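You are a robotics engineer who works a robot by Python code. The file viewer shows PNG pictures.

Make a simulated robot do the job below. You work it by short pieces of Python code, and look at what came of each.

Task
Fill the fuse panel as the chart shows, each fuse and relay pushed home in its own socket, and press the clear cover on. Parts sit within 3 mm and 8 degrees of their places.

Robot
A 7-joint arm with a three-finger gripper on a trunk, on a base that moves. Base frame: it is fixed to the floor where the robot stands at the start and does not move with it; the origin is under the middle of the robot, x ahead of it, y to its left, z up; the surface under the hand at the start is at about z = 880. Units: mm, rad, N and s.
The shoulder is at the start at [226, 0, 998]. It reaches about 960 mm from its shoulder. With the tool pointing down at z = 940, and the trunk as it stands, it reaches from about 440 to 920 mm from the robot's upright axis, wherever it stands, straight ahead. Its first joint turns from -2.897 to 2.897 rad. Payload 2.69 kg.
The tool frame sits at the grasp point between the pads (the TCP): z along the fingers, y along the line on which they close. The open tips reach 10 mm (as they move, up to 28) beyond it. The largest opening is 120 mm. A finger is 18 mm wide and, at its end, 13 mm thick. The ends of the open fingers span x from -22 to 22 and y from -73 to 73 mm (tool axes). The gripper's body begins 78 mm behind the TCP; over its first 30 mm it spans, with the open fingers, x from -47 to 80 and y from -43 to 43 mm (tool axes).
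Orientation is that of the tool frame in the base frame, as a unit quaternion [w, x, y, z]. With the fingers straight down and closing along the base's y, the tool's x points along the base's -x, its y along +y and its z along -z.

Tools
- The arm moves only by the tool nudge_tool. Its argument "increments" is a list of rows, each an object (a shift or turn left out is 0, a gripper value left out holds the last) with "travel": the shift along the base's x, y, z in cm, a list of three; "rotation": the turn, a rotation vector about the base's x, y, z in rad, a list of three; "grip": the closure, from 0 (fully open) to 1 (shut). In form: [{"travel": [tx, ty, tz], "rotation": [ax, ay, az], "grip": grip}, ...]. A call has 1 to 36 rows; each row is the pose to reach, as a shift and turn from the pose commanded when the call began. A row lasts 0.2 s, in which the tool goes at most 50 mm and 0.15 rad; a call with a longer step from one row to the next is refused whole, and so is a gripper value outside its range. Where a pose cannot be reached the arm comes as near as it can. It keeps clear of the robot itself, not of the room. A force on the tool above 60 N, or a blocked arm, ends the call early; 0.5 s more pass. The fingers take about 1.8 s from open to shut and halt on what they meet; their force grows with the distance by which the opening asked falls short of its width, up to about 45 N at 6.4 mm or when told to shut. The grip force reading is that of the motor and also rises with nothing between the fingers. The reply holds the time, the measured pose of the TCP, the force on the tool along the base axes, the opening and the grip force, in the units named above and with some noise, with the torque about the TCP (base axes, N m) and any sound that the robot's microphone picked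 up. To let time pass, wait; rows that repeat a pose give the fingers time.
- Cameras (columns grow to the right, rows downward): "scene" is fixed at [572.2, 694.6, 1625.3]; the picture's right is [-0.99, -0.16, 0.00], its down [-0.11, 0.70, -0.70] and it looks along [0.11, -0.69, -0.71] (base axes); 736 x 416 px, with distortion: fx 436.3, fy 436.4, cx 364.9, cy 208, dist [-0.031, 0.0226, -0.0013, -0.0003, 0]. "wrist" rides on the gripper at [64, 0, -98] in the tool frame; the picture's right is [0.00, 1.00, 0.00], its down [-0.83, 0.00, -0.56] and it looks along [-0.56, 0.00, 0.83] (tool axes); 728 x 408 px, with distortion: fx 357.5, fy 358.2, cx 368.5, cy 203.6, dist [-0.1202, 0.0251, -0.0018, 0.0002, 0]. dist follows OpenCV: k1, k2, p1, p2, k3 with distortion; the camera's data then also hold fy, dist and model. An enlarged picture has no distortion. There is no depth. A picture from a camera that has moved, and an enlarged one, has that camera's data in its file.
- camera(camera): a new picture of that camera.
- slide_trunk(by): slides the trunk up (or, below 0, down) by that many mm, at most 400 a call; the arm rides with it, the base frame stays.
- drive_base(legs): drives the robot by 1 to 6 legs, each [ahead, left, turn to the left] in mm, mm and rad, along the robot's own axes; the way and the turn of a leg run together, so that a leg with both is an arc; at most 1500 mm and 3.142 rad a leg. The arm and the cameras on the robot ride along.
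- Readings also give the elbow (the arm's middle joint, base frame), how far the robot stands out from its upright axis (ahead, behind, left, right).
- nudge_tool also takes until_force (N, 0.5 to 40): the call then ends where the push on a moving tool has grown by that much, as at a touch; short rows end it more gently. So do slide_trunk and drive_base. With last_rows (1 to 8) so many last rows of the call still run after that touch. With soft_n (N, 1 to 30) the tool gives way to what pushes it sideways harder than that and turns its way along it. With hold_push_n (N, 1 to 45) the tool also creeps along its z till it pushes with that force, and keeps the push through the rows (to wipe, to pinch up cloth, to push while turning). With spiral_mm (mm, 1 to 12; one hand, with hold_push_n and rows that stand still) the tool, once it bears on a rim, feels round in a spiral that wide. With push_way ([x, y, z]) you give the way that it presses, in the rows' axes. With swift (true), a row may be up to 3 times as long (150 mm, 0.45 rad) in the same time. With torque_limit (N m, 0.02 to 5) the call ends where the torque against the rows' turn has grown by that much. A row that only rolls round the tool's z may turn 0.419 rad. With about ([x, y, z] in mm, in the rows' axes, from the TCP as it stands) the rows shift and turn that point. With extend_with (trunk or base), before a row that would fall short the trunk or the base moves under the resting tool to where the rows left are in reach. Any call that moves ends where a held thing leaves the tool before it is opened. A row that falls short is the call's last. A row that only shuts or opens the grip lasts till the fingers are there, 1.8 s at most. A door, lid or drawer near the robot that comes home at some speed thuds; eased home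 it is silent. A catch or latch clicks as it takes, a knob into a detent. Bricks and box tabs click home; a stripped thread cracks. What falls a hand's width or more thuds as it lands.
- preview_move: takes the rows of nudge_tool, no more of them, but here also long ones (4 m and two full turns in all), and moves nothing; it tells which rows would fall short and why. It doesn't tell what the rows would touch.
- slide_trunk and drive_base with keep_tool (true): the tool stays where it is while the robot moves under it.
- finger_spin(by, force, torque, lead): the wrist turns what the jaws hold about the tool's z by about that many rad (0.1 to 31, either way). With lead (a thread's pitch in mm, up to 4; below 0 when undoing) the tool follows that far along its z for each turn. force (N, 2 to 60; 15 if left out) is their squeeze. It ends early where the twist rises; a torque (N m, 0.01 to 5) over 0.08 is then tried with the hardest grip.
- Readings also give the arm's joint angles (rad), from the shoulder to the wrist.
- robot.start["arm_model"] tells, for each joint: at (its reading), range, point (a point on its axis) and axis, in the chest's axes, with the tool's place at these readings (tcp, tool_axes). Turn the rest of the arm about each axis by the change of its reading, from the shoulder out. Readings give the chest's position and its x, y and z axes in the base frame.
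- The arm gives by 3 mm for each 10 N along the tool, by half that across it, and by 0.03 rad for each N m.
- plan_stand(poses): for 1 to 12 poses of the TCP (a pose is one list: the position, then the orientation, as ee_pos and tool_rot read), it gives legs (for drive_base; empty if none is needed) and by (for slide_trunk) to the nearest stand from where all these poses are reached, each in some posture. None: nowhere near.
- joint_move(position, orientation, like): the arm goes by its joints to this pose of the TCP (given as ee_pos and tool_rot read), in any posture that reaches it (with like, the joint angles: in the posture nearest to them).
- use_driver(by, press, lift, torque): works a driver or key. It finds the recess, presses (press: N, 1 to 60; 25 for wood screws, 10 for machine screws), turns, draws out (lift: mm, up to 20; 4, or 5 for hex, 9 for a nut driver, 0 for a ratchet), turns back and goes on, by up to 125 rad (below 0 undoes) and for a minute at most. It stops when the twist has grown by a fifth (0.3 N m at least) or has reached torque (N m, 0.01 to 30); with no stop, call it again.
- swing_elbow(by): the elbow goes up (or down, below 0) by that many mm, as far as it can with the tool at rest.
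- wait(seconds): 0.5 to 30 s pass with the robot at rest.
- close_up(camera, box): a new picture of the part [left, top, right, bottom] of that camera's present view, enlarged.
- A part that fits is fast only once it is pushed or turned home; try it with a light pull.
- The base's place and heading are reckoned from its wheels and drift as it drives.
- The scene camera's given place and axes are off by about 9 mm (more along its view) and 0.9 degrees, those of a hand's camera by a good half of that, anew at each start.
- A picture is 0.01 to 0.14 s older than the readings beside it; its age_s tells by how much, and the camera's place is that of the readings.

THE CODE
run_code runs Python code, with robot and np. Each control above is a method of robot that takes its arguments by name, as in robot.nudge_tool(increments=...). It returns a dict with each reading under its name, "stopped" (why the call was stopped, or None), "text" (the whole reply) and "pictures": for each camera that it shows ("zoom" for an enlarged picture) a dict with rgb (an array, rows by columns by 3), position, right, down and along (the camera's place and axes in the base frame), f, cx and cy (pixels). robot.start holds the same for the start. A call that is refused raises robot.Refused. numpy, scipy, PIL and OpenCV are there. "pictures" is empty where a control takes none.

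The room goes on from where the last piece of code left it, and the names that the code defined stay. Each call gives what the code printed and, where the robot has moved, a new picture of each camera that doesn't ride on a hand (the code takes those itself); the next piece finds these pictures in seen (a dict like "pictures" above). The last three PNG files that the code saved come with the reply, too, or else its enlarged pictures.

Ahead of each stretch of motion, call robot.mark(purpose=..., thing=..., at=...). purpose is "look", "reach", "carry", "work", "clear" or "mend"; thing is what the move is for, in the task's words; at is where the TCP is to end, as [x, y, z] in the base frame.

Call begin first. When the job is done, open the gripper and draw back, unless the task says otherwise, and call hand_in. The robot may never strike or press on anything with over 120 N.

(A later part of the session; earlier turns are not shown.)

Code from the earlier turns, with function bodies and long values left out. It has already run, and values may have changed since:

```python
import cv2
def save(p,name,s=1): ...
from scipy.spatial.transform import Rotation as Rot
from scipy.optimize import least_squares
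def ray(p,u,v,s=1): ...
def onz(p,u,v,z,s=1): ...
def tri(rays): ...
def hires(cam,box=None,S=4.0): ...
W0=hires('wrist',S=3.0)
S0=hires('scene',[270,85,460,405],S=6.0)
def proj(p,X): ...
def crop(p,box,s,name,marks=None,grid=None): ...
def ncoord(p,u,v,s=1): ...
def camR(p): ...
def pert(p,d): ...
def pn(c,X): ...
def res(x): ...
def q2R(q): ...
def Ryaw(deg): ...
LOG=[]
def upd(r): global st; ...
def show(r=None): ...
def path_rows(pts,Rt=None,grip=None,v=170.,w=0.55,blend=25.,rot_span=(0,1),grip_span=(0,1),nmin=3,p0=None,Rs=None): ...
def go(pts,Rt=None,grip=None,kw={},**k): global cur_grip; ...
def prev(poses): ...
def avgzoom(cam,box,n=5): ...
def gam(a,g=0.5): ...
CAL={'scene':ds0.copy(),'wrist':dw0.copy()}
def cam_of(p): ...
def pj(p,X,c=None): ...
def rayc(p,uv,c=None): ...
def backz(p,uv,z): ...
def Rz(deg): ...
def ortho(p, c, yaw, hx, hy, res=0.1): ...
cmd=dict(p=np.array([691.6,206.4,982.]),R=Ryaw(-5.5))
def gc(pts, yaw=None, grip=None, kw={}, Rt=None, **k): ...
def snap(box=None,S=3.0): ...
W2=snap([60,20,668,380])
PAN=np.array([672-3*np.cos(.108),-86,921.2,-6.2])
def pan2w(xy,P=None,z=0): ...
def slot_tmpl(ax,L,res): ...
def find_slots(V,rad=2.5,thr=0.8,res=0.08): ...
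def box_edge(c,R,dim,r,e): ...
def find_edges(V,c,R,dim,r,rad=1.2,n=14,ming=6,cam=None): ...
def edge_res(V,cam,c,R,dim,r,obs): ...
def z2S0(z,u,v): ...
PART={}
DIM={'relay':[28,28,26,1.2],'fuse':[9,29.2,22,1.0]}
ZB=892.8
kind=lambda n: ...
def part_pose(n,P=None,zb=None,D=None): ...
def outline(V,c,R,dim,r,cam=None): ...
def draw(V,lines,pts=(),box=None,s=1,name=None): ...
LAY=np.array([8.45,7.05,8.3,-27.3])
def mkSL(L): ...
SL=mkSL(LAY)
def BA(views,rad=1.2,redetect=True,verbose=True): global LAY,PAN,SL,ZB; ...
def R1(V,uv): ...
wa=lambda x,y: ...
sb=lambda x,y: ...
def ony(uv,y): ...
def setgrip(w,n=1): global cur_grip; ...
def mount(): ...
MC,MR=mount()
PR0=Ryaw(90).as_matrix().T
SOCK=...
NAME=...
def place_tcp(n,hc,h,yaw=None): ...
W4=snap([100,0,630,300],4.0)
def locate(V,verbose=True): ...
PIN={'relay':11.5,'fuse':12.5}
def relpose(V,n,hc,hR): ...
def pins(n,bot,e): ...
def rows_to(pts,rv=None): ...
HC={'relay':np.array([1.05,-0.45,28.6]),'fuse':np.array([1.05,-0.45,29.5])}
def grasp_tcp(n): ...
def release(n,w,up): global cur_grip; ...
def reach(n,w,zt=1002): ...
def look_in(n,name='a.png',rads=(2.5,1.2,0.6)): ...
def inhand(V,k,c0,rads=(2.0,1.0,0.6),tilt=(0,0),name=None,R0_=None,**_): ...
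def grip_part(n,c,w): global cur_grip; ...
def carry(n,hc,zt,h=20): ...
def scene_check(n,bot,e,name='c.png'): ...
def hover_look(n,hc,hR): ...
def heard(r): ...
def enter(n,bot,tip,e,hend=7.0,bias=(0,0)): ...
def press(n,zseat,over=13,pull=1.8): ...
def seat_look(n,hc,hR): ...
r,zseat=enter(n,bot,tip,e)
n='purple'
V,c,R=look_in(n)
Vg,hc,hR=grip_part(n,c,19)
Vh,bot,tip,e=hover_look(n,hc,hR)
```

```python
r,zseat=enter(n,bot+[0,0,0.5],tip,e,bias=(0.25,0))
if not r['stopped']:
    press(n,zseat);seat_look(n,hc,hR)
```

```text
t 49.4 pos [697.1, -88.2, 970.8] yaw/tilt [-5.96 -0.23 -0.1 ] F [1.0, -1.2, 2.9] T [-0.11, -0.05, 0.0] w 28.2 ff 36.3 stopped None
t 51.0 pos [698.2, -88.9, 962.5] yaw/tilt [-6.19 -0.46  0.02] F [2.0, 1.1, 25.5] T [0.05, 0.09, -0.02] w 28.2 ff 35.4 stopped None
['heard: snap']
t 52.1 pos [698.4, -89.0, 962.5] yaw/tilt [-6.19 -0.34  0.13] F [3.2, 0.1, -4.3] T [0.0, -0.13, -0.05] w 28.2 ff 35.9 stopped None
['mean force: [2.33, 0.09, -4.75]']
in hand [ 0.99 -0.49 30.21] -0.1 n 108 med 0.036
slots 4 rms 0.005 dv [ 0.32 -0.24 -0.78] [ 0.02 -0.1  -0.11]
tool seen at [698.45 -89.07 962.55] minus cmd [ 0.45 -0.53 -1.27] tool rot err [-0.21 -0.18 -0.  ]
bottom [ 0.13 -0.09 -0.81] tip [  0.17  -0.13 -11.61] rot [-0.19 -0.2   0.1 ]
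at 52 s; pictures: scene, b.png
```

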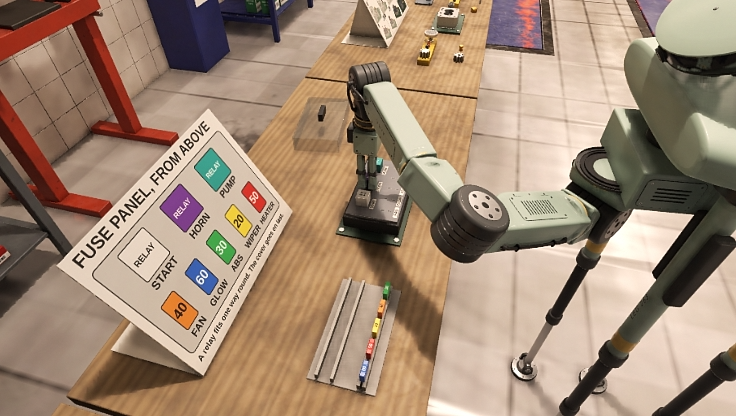

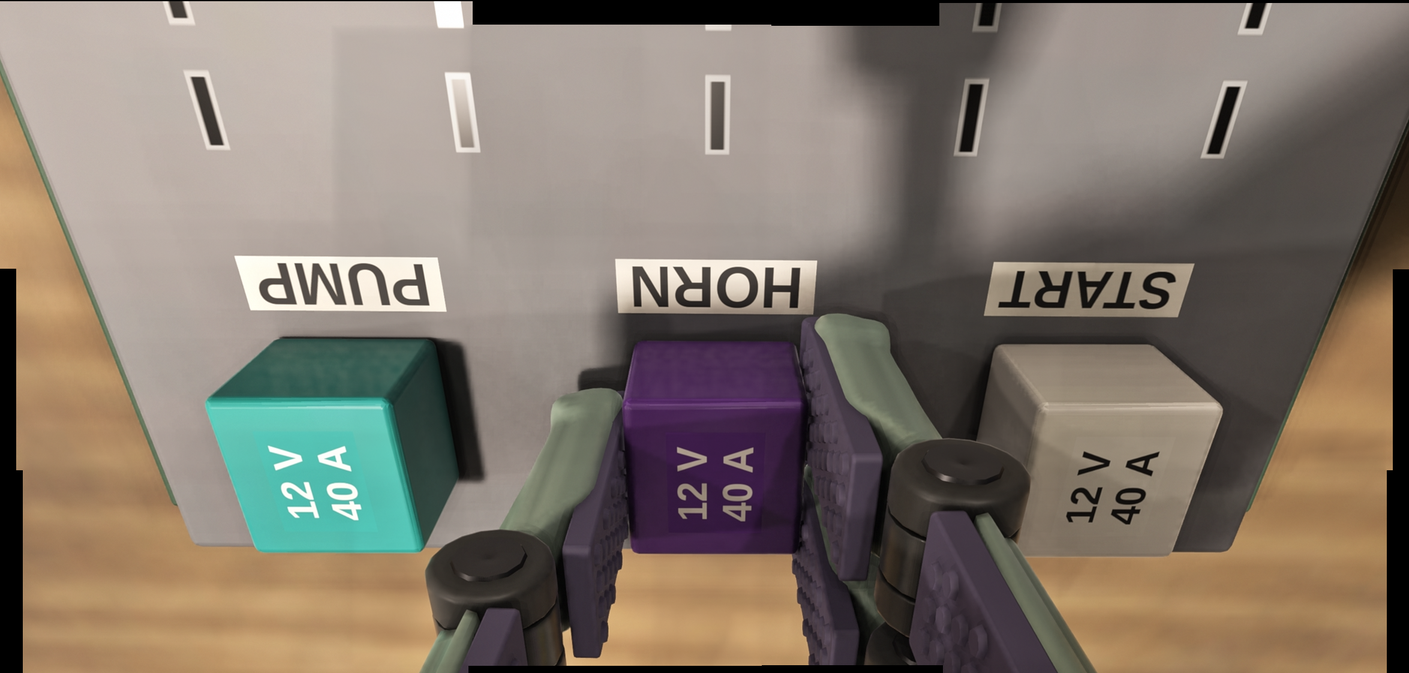

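```python
release('purple',40,28)
n='red'
HC['fuse']=np.array([1.05,-0.45,29.0])
PART['red'][0]+=0.5;PART['blue'][0]+=0.6;PART['yellow'][0]+=0.3
reach(n,24,zt=1000)
V=snap([270,20,470,330],4.0);save(V,'b.png',1.0)
c,R=inhand(V,'fuse',HC['fuse'].copy(),rads=(2.5,1.2,0.6),name='a.png')
z=robot.close_up(camera='scene',box=[315,315,435,383])['pictures']['zoom'];save(z,'c.png',1.6)
```

```text
t 54.5 pos [696.5, -88.3, 992.2] yaw/tilt [-6.19 -0.22  0.13] F [-0.3, 0.6, -0.1] T [0.02, 0.03, 0.03] w 39.9 ff 0.1 stopped None
t 59.1 pos [635.4, 322.7, 932.0] yaw/tilt [83.92 -0.22  0.42] F [0.5, 0.8, 0.2] T [0.01, -0.01, 0.01] w 24.4 ff 0.1 stopped None
in hand [ 1.47 -0.81 28.86] -0.25 n 86 med 0.043
at 59 s; pictures: scene, b.png, a.png, c.png
```

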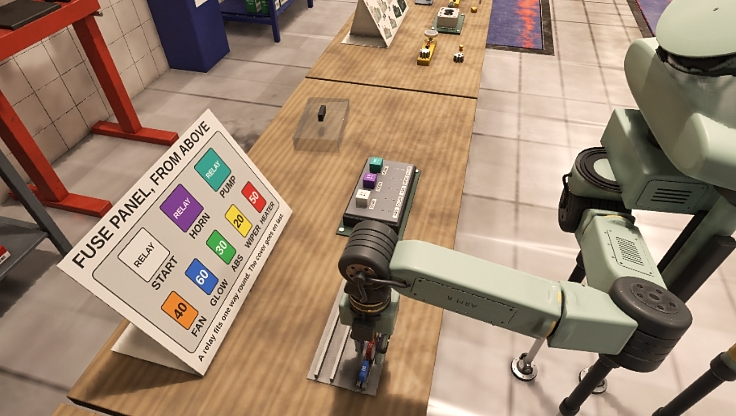

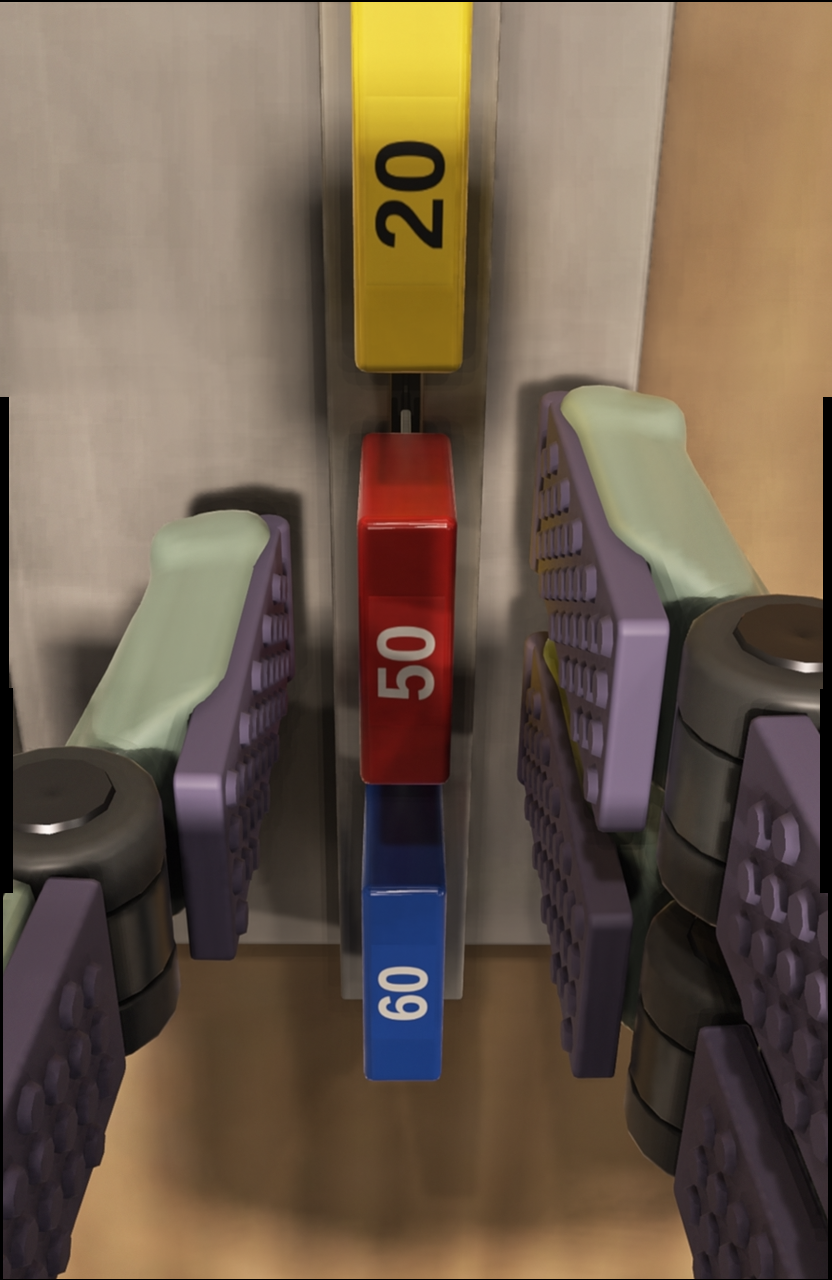

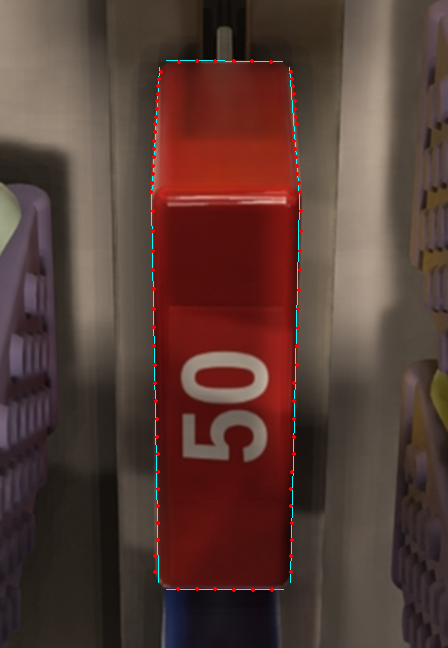

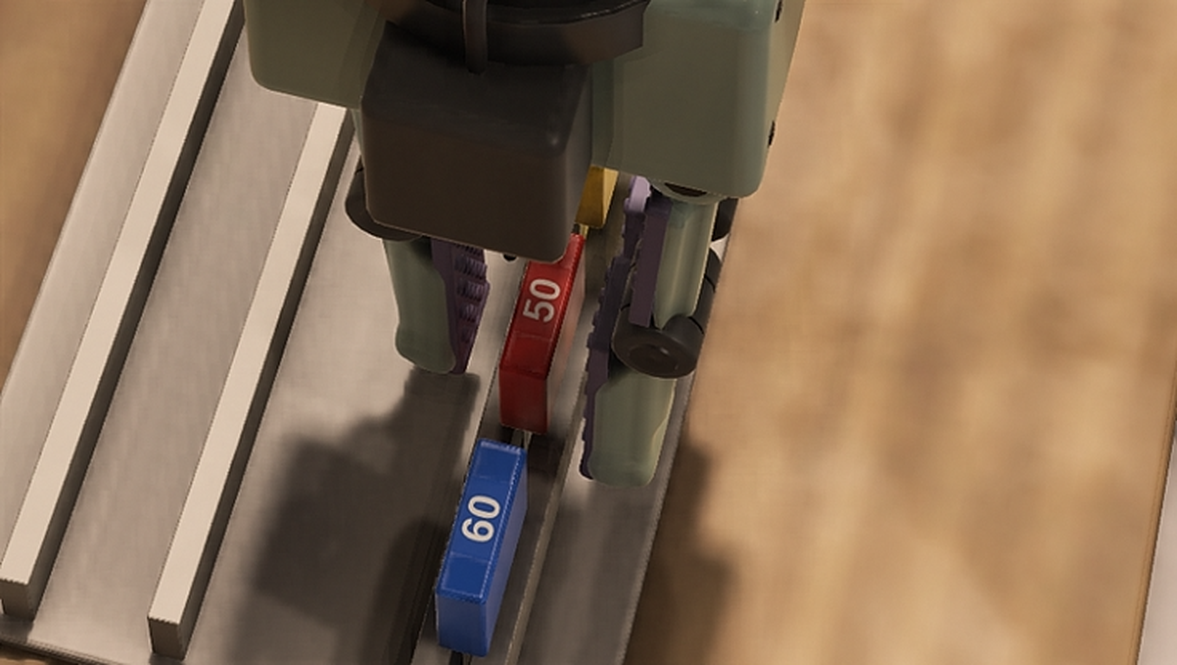

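```python
Vr=V;Vr['dv']=np.zeros(6);FN=['green','orange','yellow','red','blue']
PART['red'][0]-=0.5;PART['blue'][0]-=0.6;PART['yellow'][0]-=0.3
# place this view by the red fuse first
cw,Rw=cam_of(Vr);Rt=Rw@MR.T;pred=cw-Rt@MC+Rt@c;Vr['dv'][:3]=camR(Vr).T@(part_pose('red')[0]-pred);print(Vr['dv'])
for rad in (1.2,0.6):
    OB=[(Vv,m,find_edges(Vv,*part_pose(m),rad=rad,n=20)) for Vv,ms in((S0,FN),(W0,['green']),(W2,['green']),(Vr,['red','blue','yellow'])) for m in ms]
    def f(x,info=False):
        D=np.r_[x[:3],1.0];PP=x[4:19].reshape(5,3);r=[x[19:22]/1.0,x[22:25]/0.003]
        for Vv,m,o in OB:
            cam=pert(Vv,CAL['wrist']+x[19:25]) if Vv is Vr else cam_of(Vv)
            e=edge_res(Vv,cam,*part_pose(m,PP[FN.index(m)],x[3],D),o);r.append(e/(0.1 if Vv['cam']=='wrist' else 0.25))
            if info:print(m,len(e),np.median(abs(e)).round(3))
        return np.concatenate(r)
    x=least_squares(f,np.r_[DIM['fuse'][:3],ZB,np.ravel([PART[m] for m in FN]),Vr['dv']],loss='cauchy',x_scale=np.r_[np.ones(22),[.003]*3]).x
    DIM['fuse']=np.r_[x[:3],1.0];Vr['dv']=x[19:25]
    for m,p_ in zip(FN,x[4:19].reshape(5,3)):PART[m]=p_.copy()
    print(DIM['fuse'],x[3],ZB,x[19:22],np.degrees(x[22:25]))
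f(x,True);print({m:PART[m] for m in FN})
c,R=inhand(Vr,'fuse',c,rads=(1.0,0.6))
Vg,hc,hR=grip_part('red',c,0)
```

```text
[0.87 1.3  0.87 0.   0.   0.  ]
[ 8.98 28.87 22.57  1.  ] 892.2994893209253 892.5107983832705 [ 0.92  0.34 -0.01] [-0.4   0.01 -0.23]
[ 8.98 28.86 22.6   1.  ] 892.3014168357263 892.5107983832705 [ 0.82  0.4  -0.02] [-0.38  0.04 -0.18]
green 80 0.052
orange 80 0.034
yellow 79 0.074
red 80 0.034
blue 79 0.056
green 80 0.046
green 80 0.046
red 80 0.048
blue 75 0.059
yellow 45 0.04
{'green': array([622.13, 196.08,  -6.14]), 'orange': array([626.64, 238.03,  -5.9 ]), 'yellow': array([631.16, 279.52,  -5.93]), 'red': array([635.51, 321.44,  -5.85]), 'blue': array([639.92, 363.38,  -5.72])}
in hand [ 1.13 -0.82 29.46] -0.08 n 80 med 0.056
t 60.0 pos [634.9, 322.9, 933.5] yaw/tilt [83.92 -0.22  0.42] F [0.2, 0.4, 0.3] T [-0.02, 0.04, -0.01] w 9.2 ff 38.2 stopped None
in hand [ 1.33 -0.53 30.  ] 0.13 n 76 med 0.036
at 60 s; pictures: scene, a.png
```

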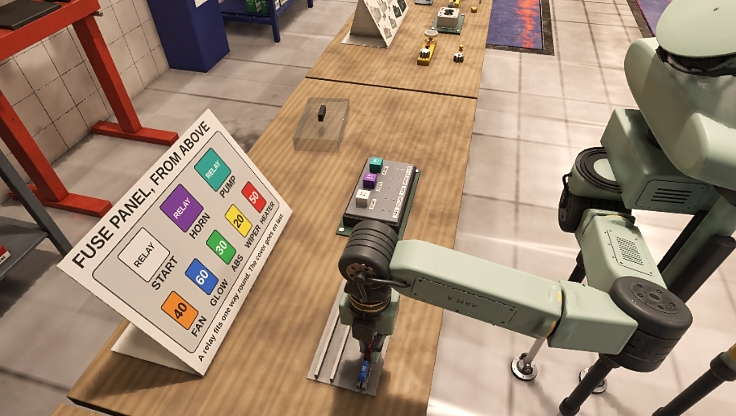

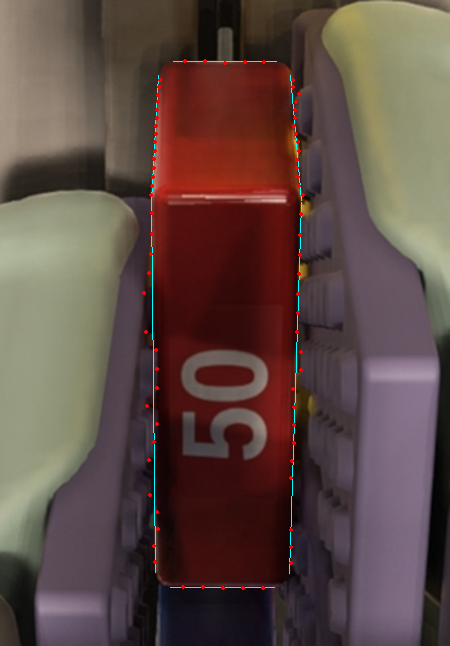

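```python
n='red';PIN['fuse']=12.5
for k in FN: SOCK[k]=(LAY[3],SOCK[k][1])
carry(n,hc,1000,h=21)
Vh,bot,tip,e=hover_look(n,hc,hR)
```

```text
t 64.6 pos [633.6, -158.4, 983.0] yaw/tilt [-5.84  0.01  0.23] F [-0.7, 0.2, -0.3] T [0.01, 0.0, -0.02] w 9.2 ff 44.8 stopped None
in hand [ 0.88 -0.51 31.04] -0.14 n 70 med 0.044
slots 6 rms 0.01 dv [ 0.09 -0.32 -0.7 ] [ 0.   -0.16 -0.05]
tool seen at [ 634.14 -158.57  982.85] minus cmd [0.08 0.08 0.46] tool rot err [0.04 0.05 0.28]
bottom [ 0.04  0.1  21.46] tip [0.02 0.11 8.96] rot [0.03 0.06 0.16]
at 65 s; pictures: scene, b.png, c.png
```

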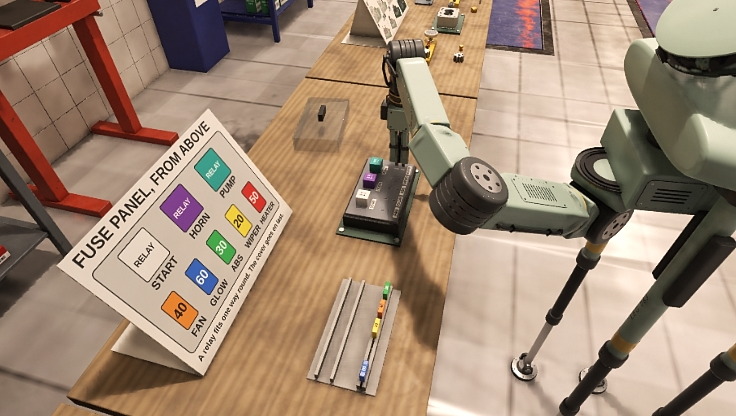

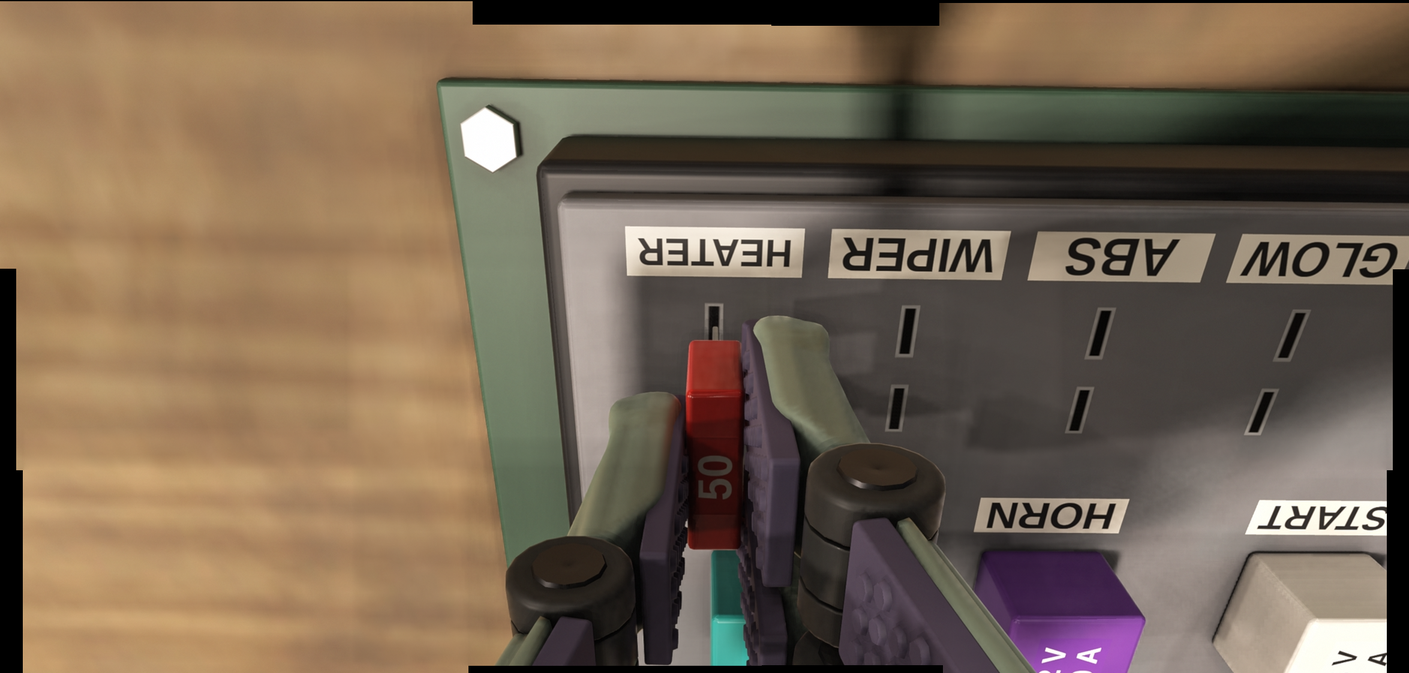

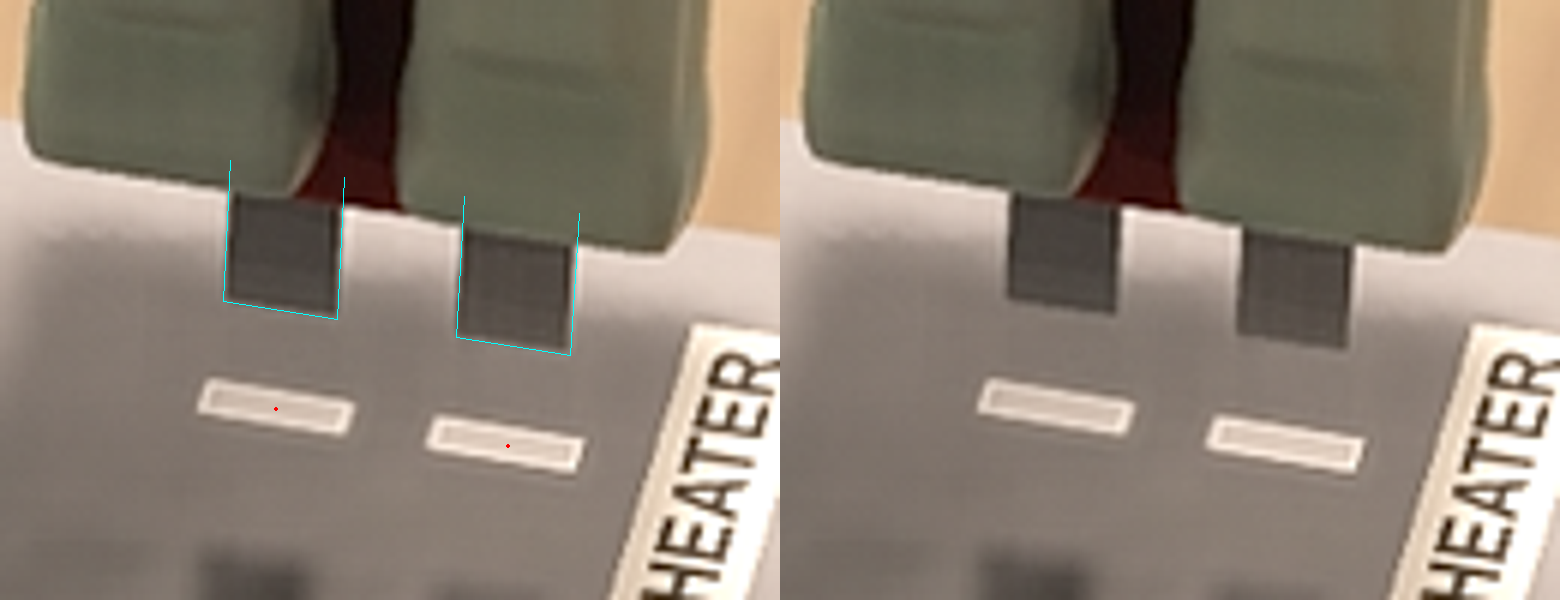

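```python
PIN['fuse']=12.0
def blade_view(V,n,bot,e,name):
    u=pj(V,pan2w(SL[{'red':'HEATER','yellow':'WIPER','green':'ABS','blue':'GLOW','orange':'FAN'}[n]+'_n'][:2]))[0]
    V2=dict(V,rgb=gam(V['rgb']*1.3,0.7))
    draw(V2,[pj(V,Q) for Q in pins(n,bot,e)],[pj(V,pan2w(SL[k][:2]))[0] for k in SL],box=[u[0]-90,u[1]-70,u[0]+90,u[1]+70],s=5,name=name)
blade_view(Vh,n,bot,e,'a.png');Vred=Vh
r,zseat=enter(n,bot,tip,e,hend=8.0)
if not r['stopped']:
    press(n,zseat,over=11,pull=1.5);seat_look(n,hc,hR)
```

```text
t 66.2 pos [633.7, -158.4, 970.7] yaw/tilt [-5.84  0.01  0.23] F [-0.3, -0.2, 1.6] T [-0.02, -0.01, 0.01] w 9.2 ff 44.8 stopped None
t 67.9 pos [632.9, -158.5, 960.9] yaw/tilt [-5.85 -0.33  0.25] F [1.3, 0.7, 24.4] T [0.04, 0.04, -0.06] w 9.2 ff 44.8 stopped None
['heard: snap']
t 69.0 pos [633.1, -158.6, 960.9] yaw/tilt [-5.84  0.01  0.23] F [-1.0, -0.1, -5.2] T [-0.05, -0.04, -0.04] w 9.2 ff 44.7 stopped None
['mean force: [-0.57, -0.46, -5.31]']
in hand [ 0.74 -0.55 31.34] 0.02 n 74 med 0.041
slots 5 rms 0.024 dv [ 1.26  0.41 -0.17] [-0.06 -0.16 -0.05]
tool seen at [ 634.06 -158.72  960.47] minus cmd [ 0.03  0.04 -1.56] tool rot err [-0.    0.11  0.23]
bottom [ 0.52 -0.1  -2.27] tip [  0.5   -0.1  -14.27] rot [-0.01  0.11  0.2 ]
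at 69 s; pictures: scene, a.png, b.png
```

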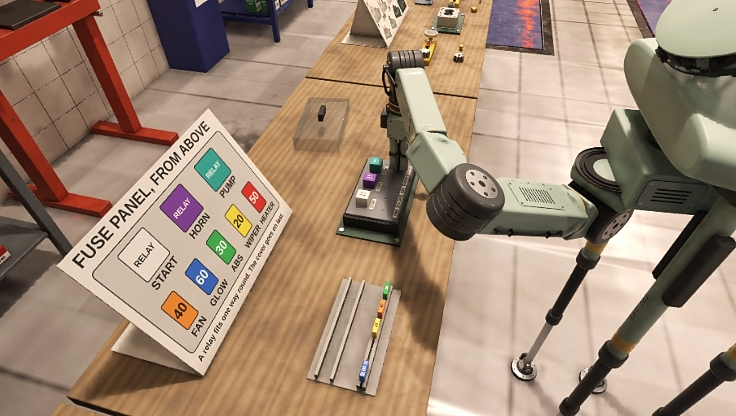

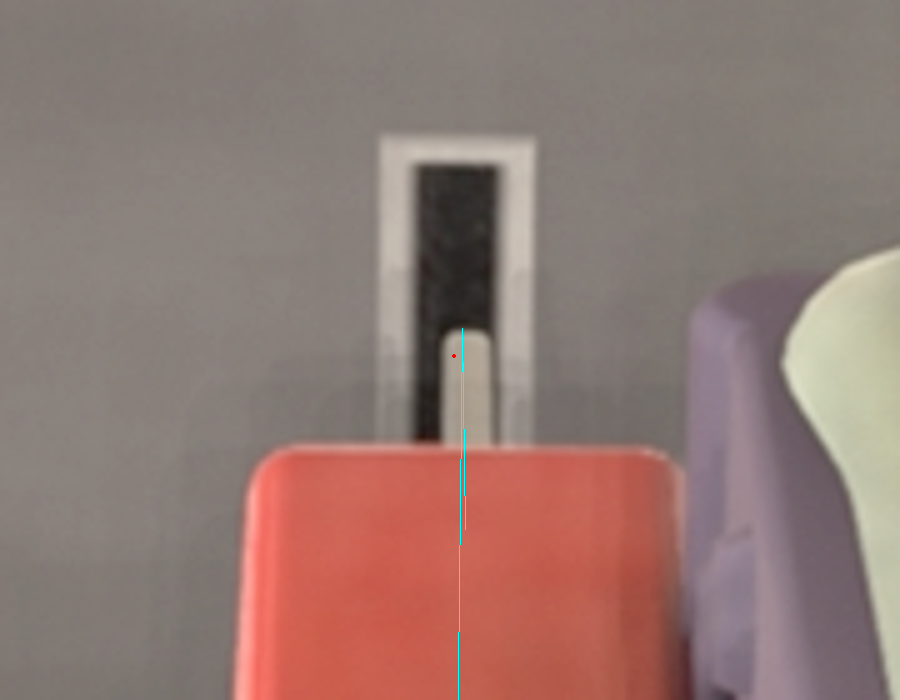

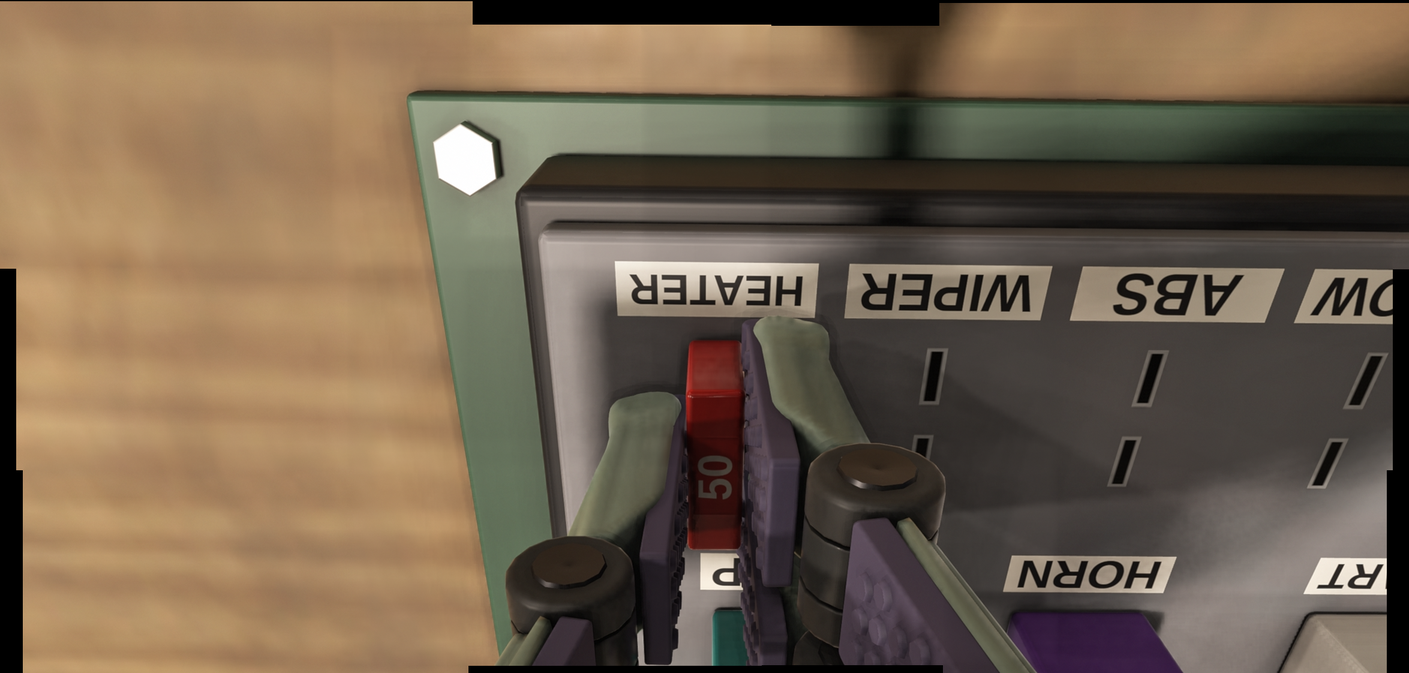

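```python
LAB=dict(xf=-50.3,xr=6.7,hw=16.65,hh=4.6)
def lab_corners():
    C={}
    for nm,y in (('FAN',76),('GLOW',38),('ABS',0),('WIPER',-38),('HEATER',-76),('START',62),('HORN',0),('PUMP',-62)):
        x=LAB['xr'] if nm in('START','HORN','PUMP') else LAB['xf']
        for sx in(-1,1):
            for sy in(-1,1): C[(nm,sx,sy)]=(x+sx*LAB['hh'],y+sy*LAB['hw'])
    return C
def find_corners(V,rad=1.0,res=0.06,thr=0.95):
    out={};H,W=V['rgb'].shape[:2];k=int(1.1/res);m=int(rad/res)
    for key,(x,y) in lab_corners().items():
        c=pan2w((x,y));uv=pj(V,c)[0]
        if not(30<uv[0]<W-30 and 30<uv[1]<H-30): continue
        a=np.arange(k,-k-1,-1)*res;A,B=np.meshgrid(a,a,indexing='ij')
        T=(np.clip(0.5-A*key[1]/res,0,1)*np.clip(0.5-B*key[2]/res,0,1)).astype(np.float32);T=cv2.GaussianBlur(T,(0,0),0.12/res,borderType=cv2.BORDER_REPLICATE)
        o=ortho(V,c,PAN[3],(k+m)*res,(k+m)*res,res).astype(np.float32).mean(2)
        cm=cv2.matchTemplate(o,T,cv2.TM_CCOEFF_NORMED);i,j=np.unravel_index(cm.argmax(),cm.shape)
        if cm[i,j]<thr or not(0<i<cm.shape[0]-1 and 0<j<cm.shape[1]-1): continue
        di=0.5*(cm[i-1,j]-cm[i+1,j])/(cm[i-1,j]-2*cm[i,j]+cm[i+1,j]);dj=0.5*(cm[i,j-1]-cm[i,j+1])/(cm[i,j-1]-2*cm[i,j]+cm[i,j+1])
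        out[key]=pj(V,pan2w((x-(i+di-m)*res,y-(j+dj-m)*res)))[0]
    return out
for Vv in (Vred,W4):
    C=lab_corners()
    for key,uv in find_corners(Vv).items(): print(key,(Rz(-PAN[3])@(backz(Vv,uv,PAN[2])[0]-PAN[:3]))[:2]-C[key])
release('red',22,26)
n='yellow'
reach(n,24,zt=996)
V,c,R=look_in(n)
```

```text
('GLOW', -1, -1) [0.34 0.03]
('GLOW', 1, -1) [0.18 0.03]
('ABS', -1, -1) [0.39 0.08]
('ABS', -1, 1) [ 0.35 -0.22]
('ABS', 1, -1) [0.16 0.06]
('ABS', 1, 1) [ 0.17 -0.22]
('WIPER', -1, -1) [0.35 0.14]
('WIPER', -1, 1) [ 0.32 -0.2 ]
('WIPER', 1, -1) [0.16 0.12]
('WIPER', 1, 1) [ 0.16 -0.19]
('HEATER', -1, -1) [0.33 0.19]
('HEATER', -1, 1) [ 0.33 -0.15]
('HEATER', 1, -1) [0.12 0.16]
('HEATER', 1, 1) [ 0.15 -0.13]
('START', -1, -1) [0.25 0.01]
('START', 1, -1) [0.14 0.01]
('HORN', -1, -1) [0.24 0.05]
('HORN', -1, 1) [ 0.26 -0.21]
('HORN', 1, -1) [0.08 0.05]
('HORN', 1, 1) [ 0.14 -0.21]
('START', -1, -1) [0.33 0.15]
('START', -1, 1) [ 0.33 -0.13]
('START', 1, -1) [0.16 0.14]
('START', 1, 1) [ 0.16 -0.12]
('HORN', -1, -1) [0.32 0.19]
('HORN', -1, 1) [ 0.33 -0.08]
('HORN', 1, -1) [0.17 0.19]
('HORN', 1, 1) [ 0.16 -0.09]
('PUMP', -1, 1) [ 0.33 -0.03]
('PUMP', 1, 1) [ 0.18 -0.02]
t 70.8 pos [632.8, -157.3, 988.5] yaw/tilt [-5.84  0.01  0.23] F [-0.7, -0.4, 1.0] T [-0.01, -0.02, 0.0] w 21.9 ff 0.1 stopped None
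t 75.5 pos [629.7, 280.8, 933.1] yaw/tilt [83.84 -0.09 -0.24] F [0.2, 0.2, 0.0] T [0.02, 0.0, 0.03] w 24.1 ff 0.2 stopped None
in hand [ 0.02 -0.95 30.14] 0.26 n 80 med 0.064
at 75 s; pictures: scene, a.png
```

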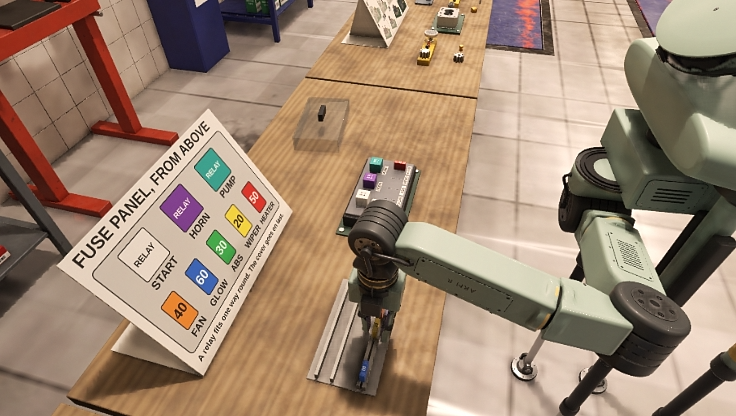

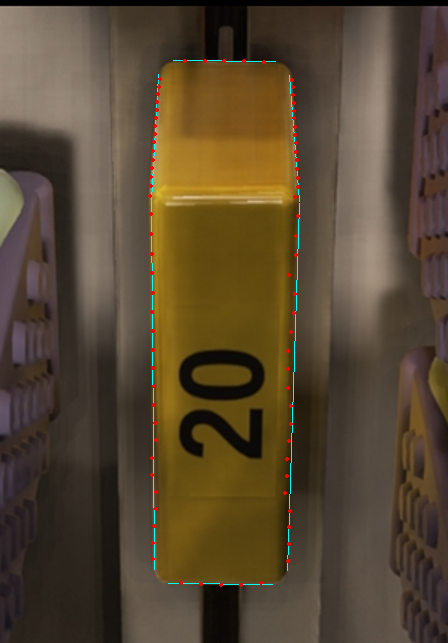

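```python
LAB.update(xf=-50.05,xr=6.94,hw=16.5,hh=4.51)
def locate(V,verbose=True):
    V['dv']=np.zeros(6);C=lab_corners()
    for rad,rc in((3.0,None),(1.0,1.2),(0.6,0.5)):
        V['slots']=find_slots(V,rad=rad,thr=0.9)
        cs=find_corners(V,rc) if rc else (find_corners(V,2.0) if len(V['slots'])<3 else {})
        X=np.array([pan2w(SL[k][:2]) for k in V['slots']]+[pan2w(C[k]) for k in cs]);U=np.array([u for u,q in V['slots'].values()]+list(cs.values()))
        def f(d,raw=False):
            cam=pert(V,CAL['wrist']+d);e=(pj(V,X,cam)-U)/V['f']*np.linalg.norm(X-cam[0],axis=1)[:,None]
            return e if raw else np.r_[e.ravel()/0.04,d[:3]/1.5,d[3:]/0.003]
        V['dv']=least_squares(f,V['dv'],loss='soft_l1',x_scale=[1,1,1,.003,.003,.003]).x
    if verbose: print('slots',len(V['slots']),'corners',len(cs),'rms',np.sqrt((f(V['dv'],True)**2).mean()).round(3),'dv',V['dv'][:3],np.degrees(V['dv'][3:]))
    c,R=cam_of(V);Rt=R@MR.T;return c-Rt@MC,Rt
def inhand(V,k,c0,rads=(2.0,1.0,0.6),tilt=(0,0),name=None,R0_=None,zfix=None,**_):
    D=DIM[k];cam=(MC,MR);x=np.r_[c0,0];Rb=PR0 if R0_ is None else R0_
    pose=lambda x:(np.r_[x[:2],x[2] if zfix is None else zfix],Rot.from_rotvec([tilt[0],tilt[1],x[3]]).as_matrix()@Rb,D[:3],D[3])
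    for rad in rads:
        obs=find_edges(V,*pose(x),rad=rad,cam=cam,n=20)
        f=lambda x:np.r_[edge_res(V,cam,*pose(x),obs)/0.08,x[3]/0.02,(x[:3]-c0)/2]
        x=least_squares(f,x,loss='cauchy',x_scale=[1,1,1,.01]).x
    e=edge_res(V,cam,*pose(x),obs)
    print('in hand',pose(x)[0],np.degrees(x[3]).round(2),'n',len(e),'med',np.median(abs(e)).round(3))
    if name:
        L=outline(V,*pose(x),cam);a=np.concatenate(L);b=[a[:,0].min()-100,a[:,1].min()-40,a[:,0].max()+100,a[:,1].max()+40]
        draw(V,L,[u for e,u in obs],box=b,s=1.5,name=name)
    return pose(x)[:2]
def fuse_to_hover(n,c):
    global Vg,hc,hR,Vh,bot,tip,e
    Vg,hc,hR=grip_part(n,c,0)
    hc,hR=inhand(Vg,'fuse',hc,rads=(0.8,0.5),zfix=c[2])
    carry(n,hc,998,h=21)
    Vh=snap([100,0,630,255],4.0);save(Vh,'b.png',0.6)
    hc,hR=inhand(Vh,'fuse',hc.copy(),rads=(1.2,0.5),zfix=c[2])
    bot,tip,e=relpose(Vh,n,hc,hR);scene_check(n,bot,e);blade_view(Vh,n,bot,e,'a.png')
fuse_to_hover(n,c)
```

```text
t 76.4 pos [629.6, 280.9, 933.1] yaw/tilt [83.84  0.    0.  ] F [0.2, -1.1, -0.3] T [-0.01, -0.04, 0.0] w 9.3 ff 36.4 stopped None
in hand [-0.18 -0.45 29.83] -0.17 n 78 med 0.068
in hand [-0.31 -0.46 30.14] -0.14 n 79 med 0.062
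t 81.1 pos [635.8, -121.3, 984.0] yaw/tilt [-5.85  0.11 -0.12] F [-0.4, -0.5, -0.2] T [-0.04, -0.02, 0.01] w 9.3 ff 44.6 stopped None
in hand [-0.3  -0.51 30.14] 0.01 n 69 med 0.043
slots 6 corners 26 rms 0.028 dv [ 0.44  1.06 -0.77] [-0.02 -0.18 -0.12]
tool seen at [ 636.52 -120.74  983.03] minus cmd [0.08 0.01 0.49] tool rot err [-0.43  0.15  0.26]
bottom [-0.01 -0.34 21.5 ] tip [-0.03 -0.43  9.5 ] rot [-0.44  0.1   0.25]
at 81 s; pictures: scene, b.png, c.png, a.png
```

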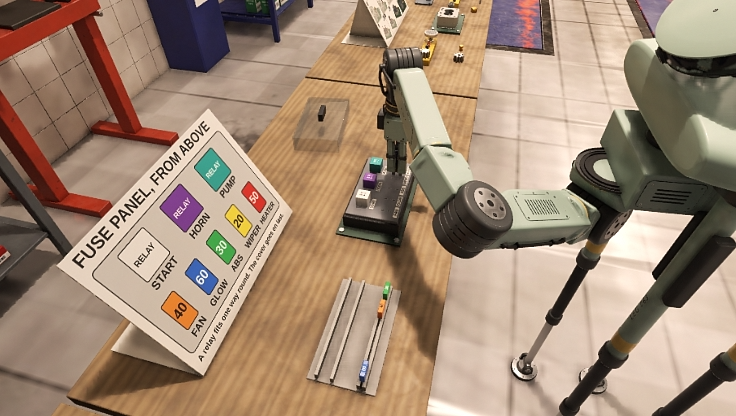

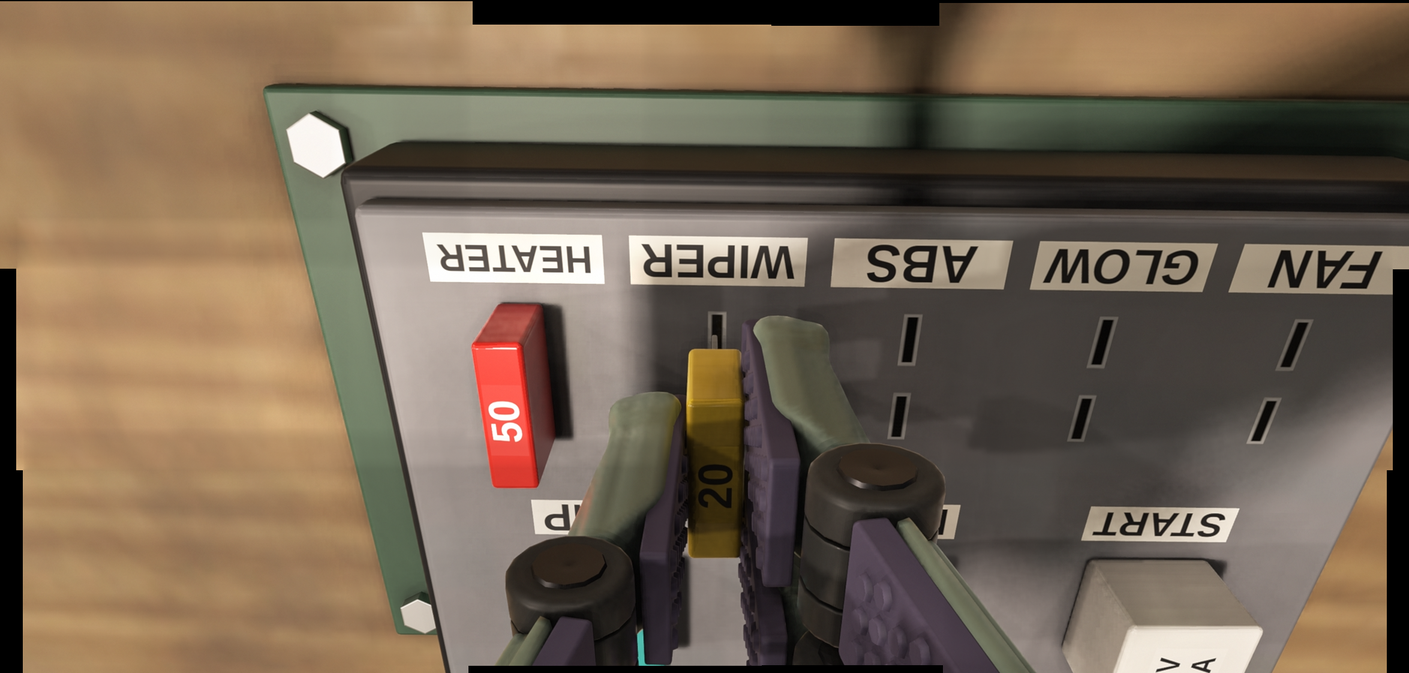

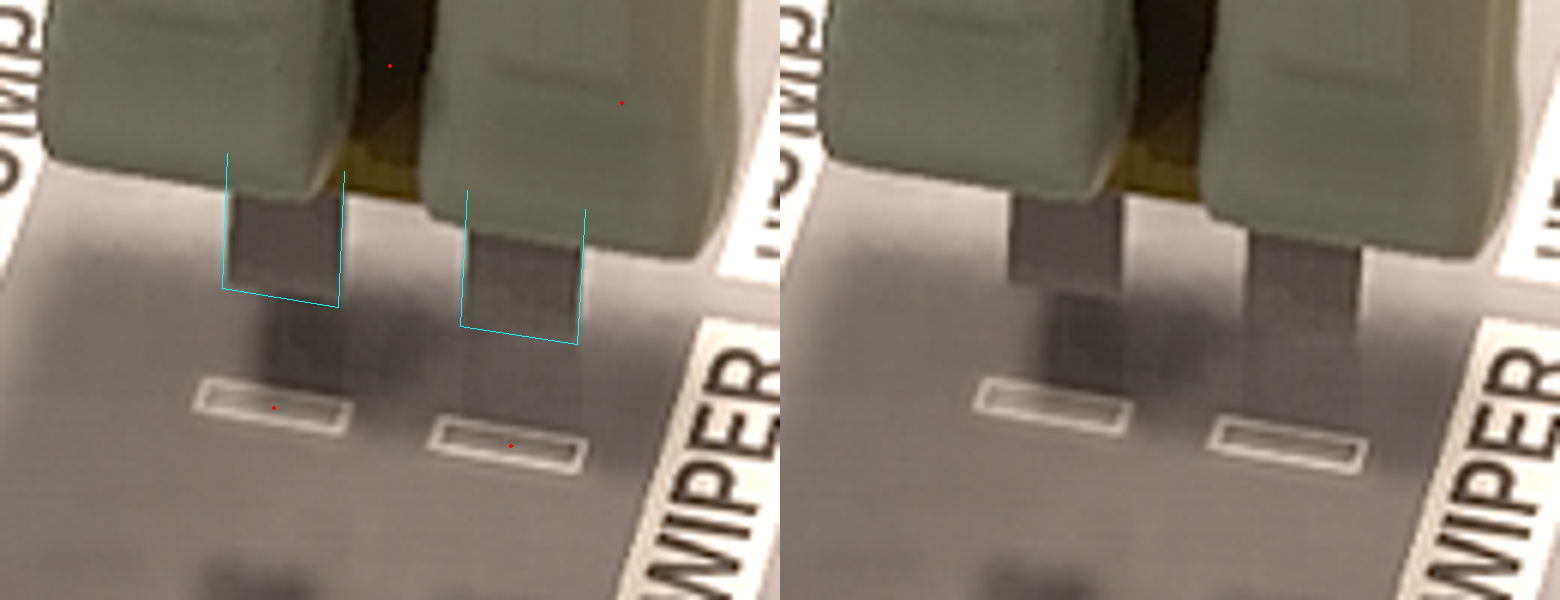

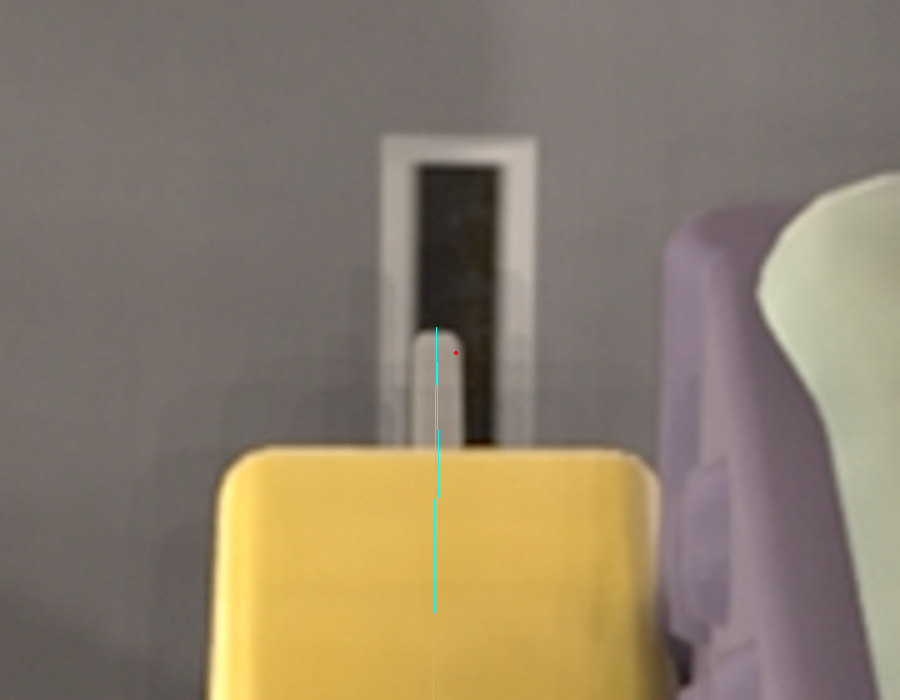

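```python
def seat_look(n,hc,hR):
    V=snap([100,0,630,255],4.0);save(V,'b.png',0.6)
    c,R=inhand(V,kind(n),hc.copy(),rads=(1.5,0.6),zfix=hc[2])
    return relpose(V,n,c,R)
def fuse_home(n,bias=(0,0)):
    r,zseat=enter(n,bot+[0,0,0.4],tip,e,hend=8.0,bias=bias)
    if r['stopped']: return False
    r=press(n,zseat,over=11,pull=1.5);b,t_,e_=seat_look(n,hc,hR)
    return b[2]<0.3 and r['ft_force'][2]<-2
print(fuse_home(n))
```

```text
t 82.7 pos [636.4, -119.9, 969.8] yaw/tilt [-5.85  0.11 -0.12] F [1.7, -0.4, 2.6] T [-0.04, -0.02, -0.02] w 9.3 ff 45.3 stopped None
t 84.4 pos [635.3, -120.5, 961.0] yaw/tilt [-5.84 -0.36 -0.33] F [1.5, 0.9, 23.1] T [0.06, 0.05, -0.02] w 9.3 ff 45.1 stopped None
['heard: snap']
t 85.5 pos [635.6, -120.6, 961.1] yaw/tilt [-6.07  0.22 -0.13] F [-1.5, -1.0, -8.1] T [0.0, 0.01, -0.04] w 9.3 ff 44.9 stopped None
['mean force: [-0.9, -0.44, -7.95]']
in hand [-0.3  -0.52 30.14] 0.06 n 77 med 0.059
slots 5 corners 22 rms 0.031 dv [ 0.61 -0.91 -0.16] [-0.08 -0.28 -0.11]
tool seen at [ 636.79 -120.41  960.26] minus cmd [ 0.28 -0.08 -1.48] tool rot err [-0.4   0.29  0.18]
bottom [ 0.12  0.02 -1.27] tip [  0.07  -0.07 -13.27] rot [-0.43  0.24  0.12]
True
at 86 s; pictures: scene, b.png
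```

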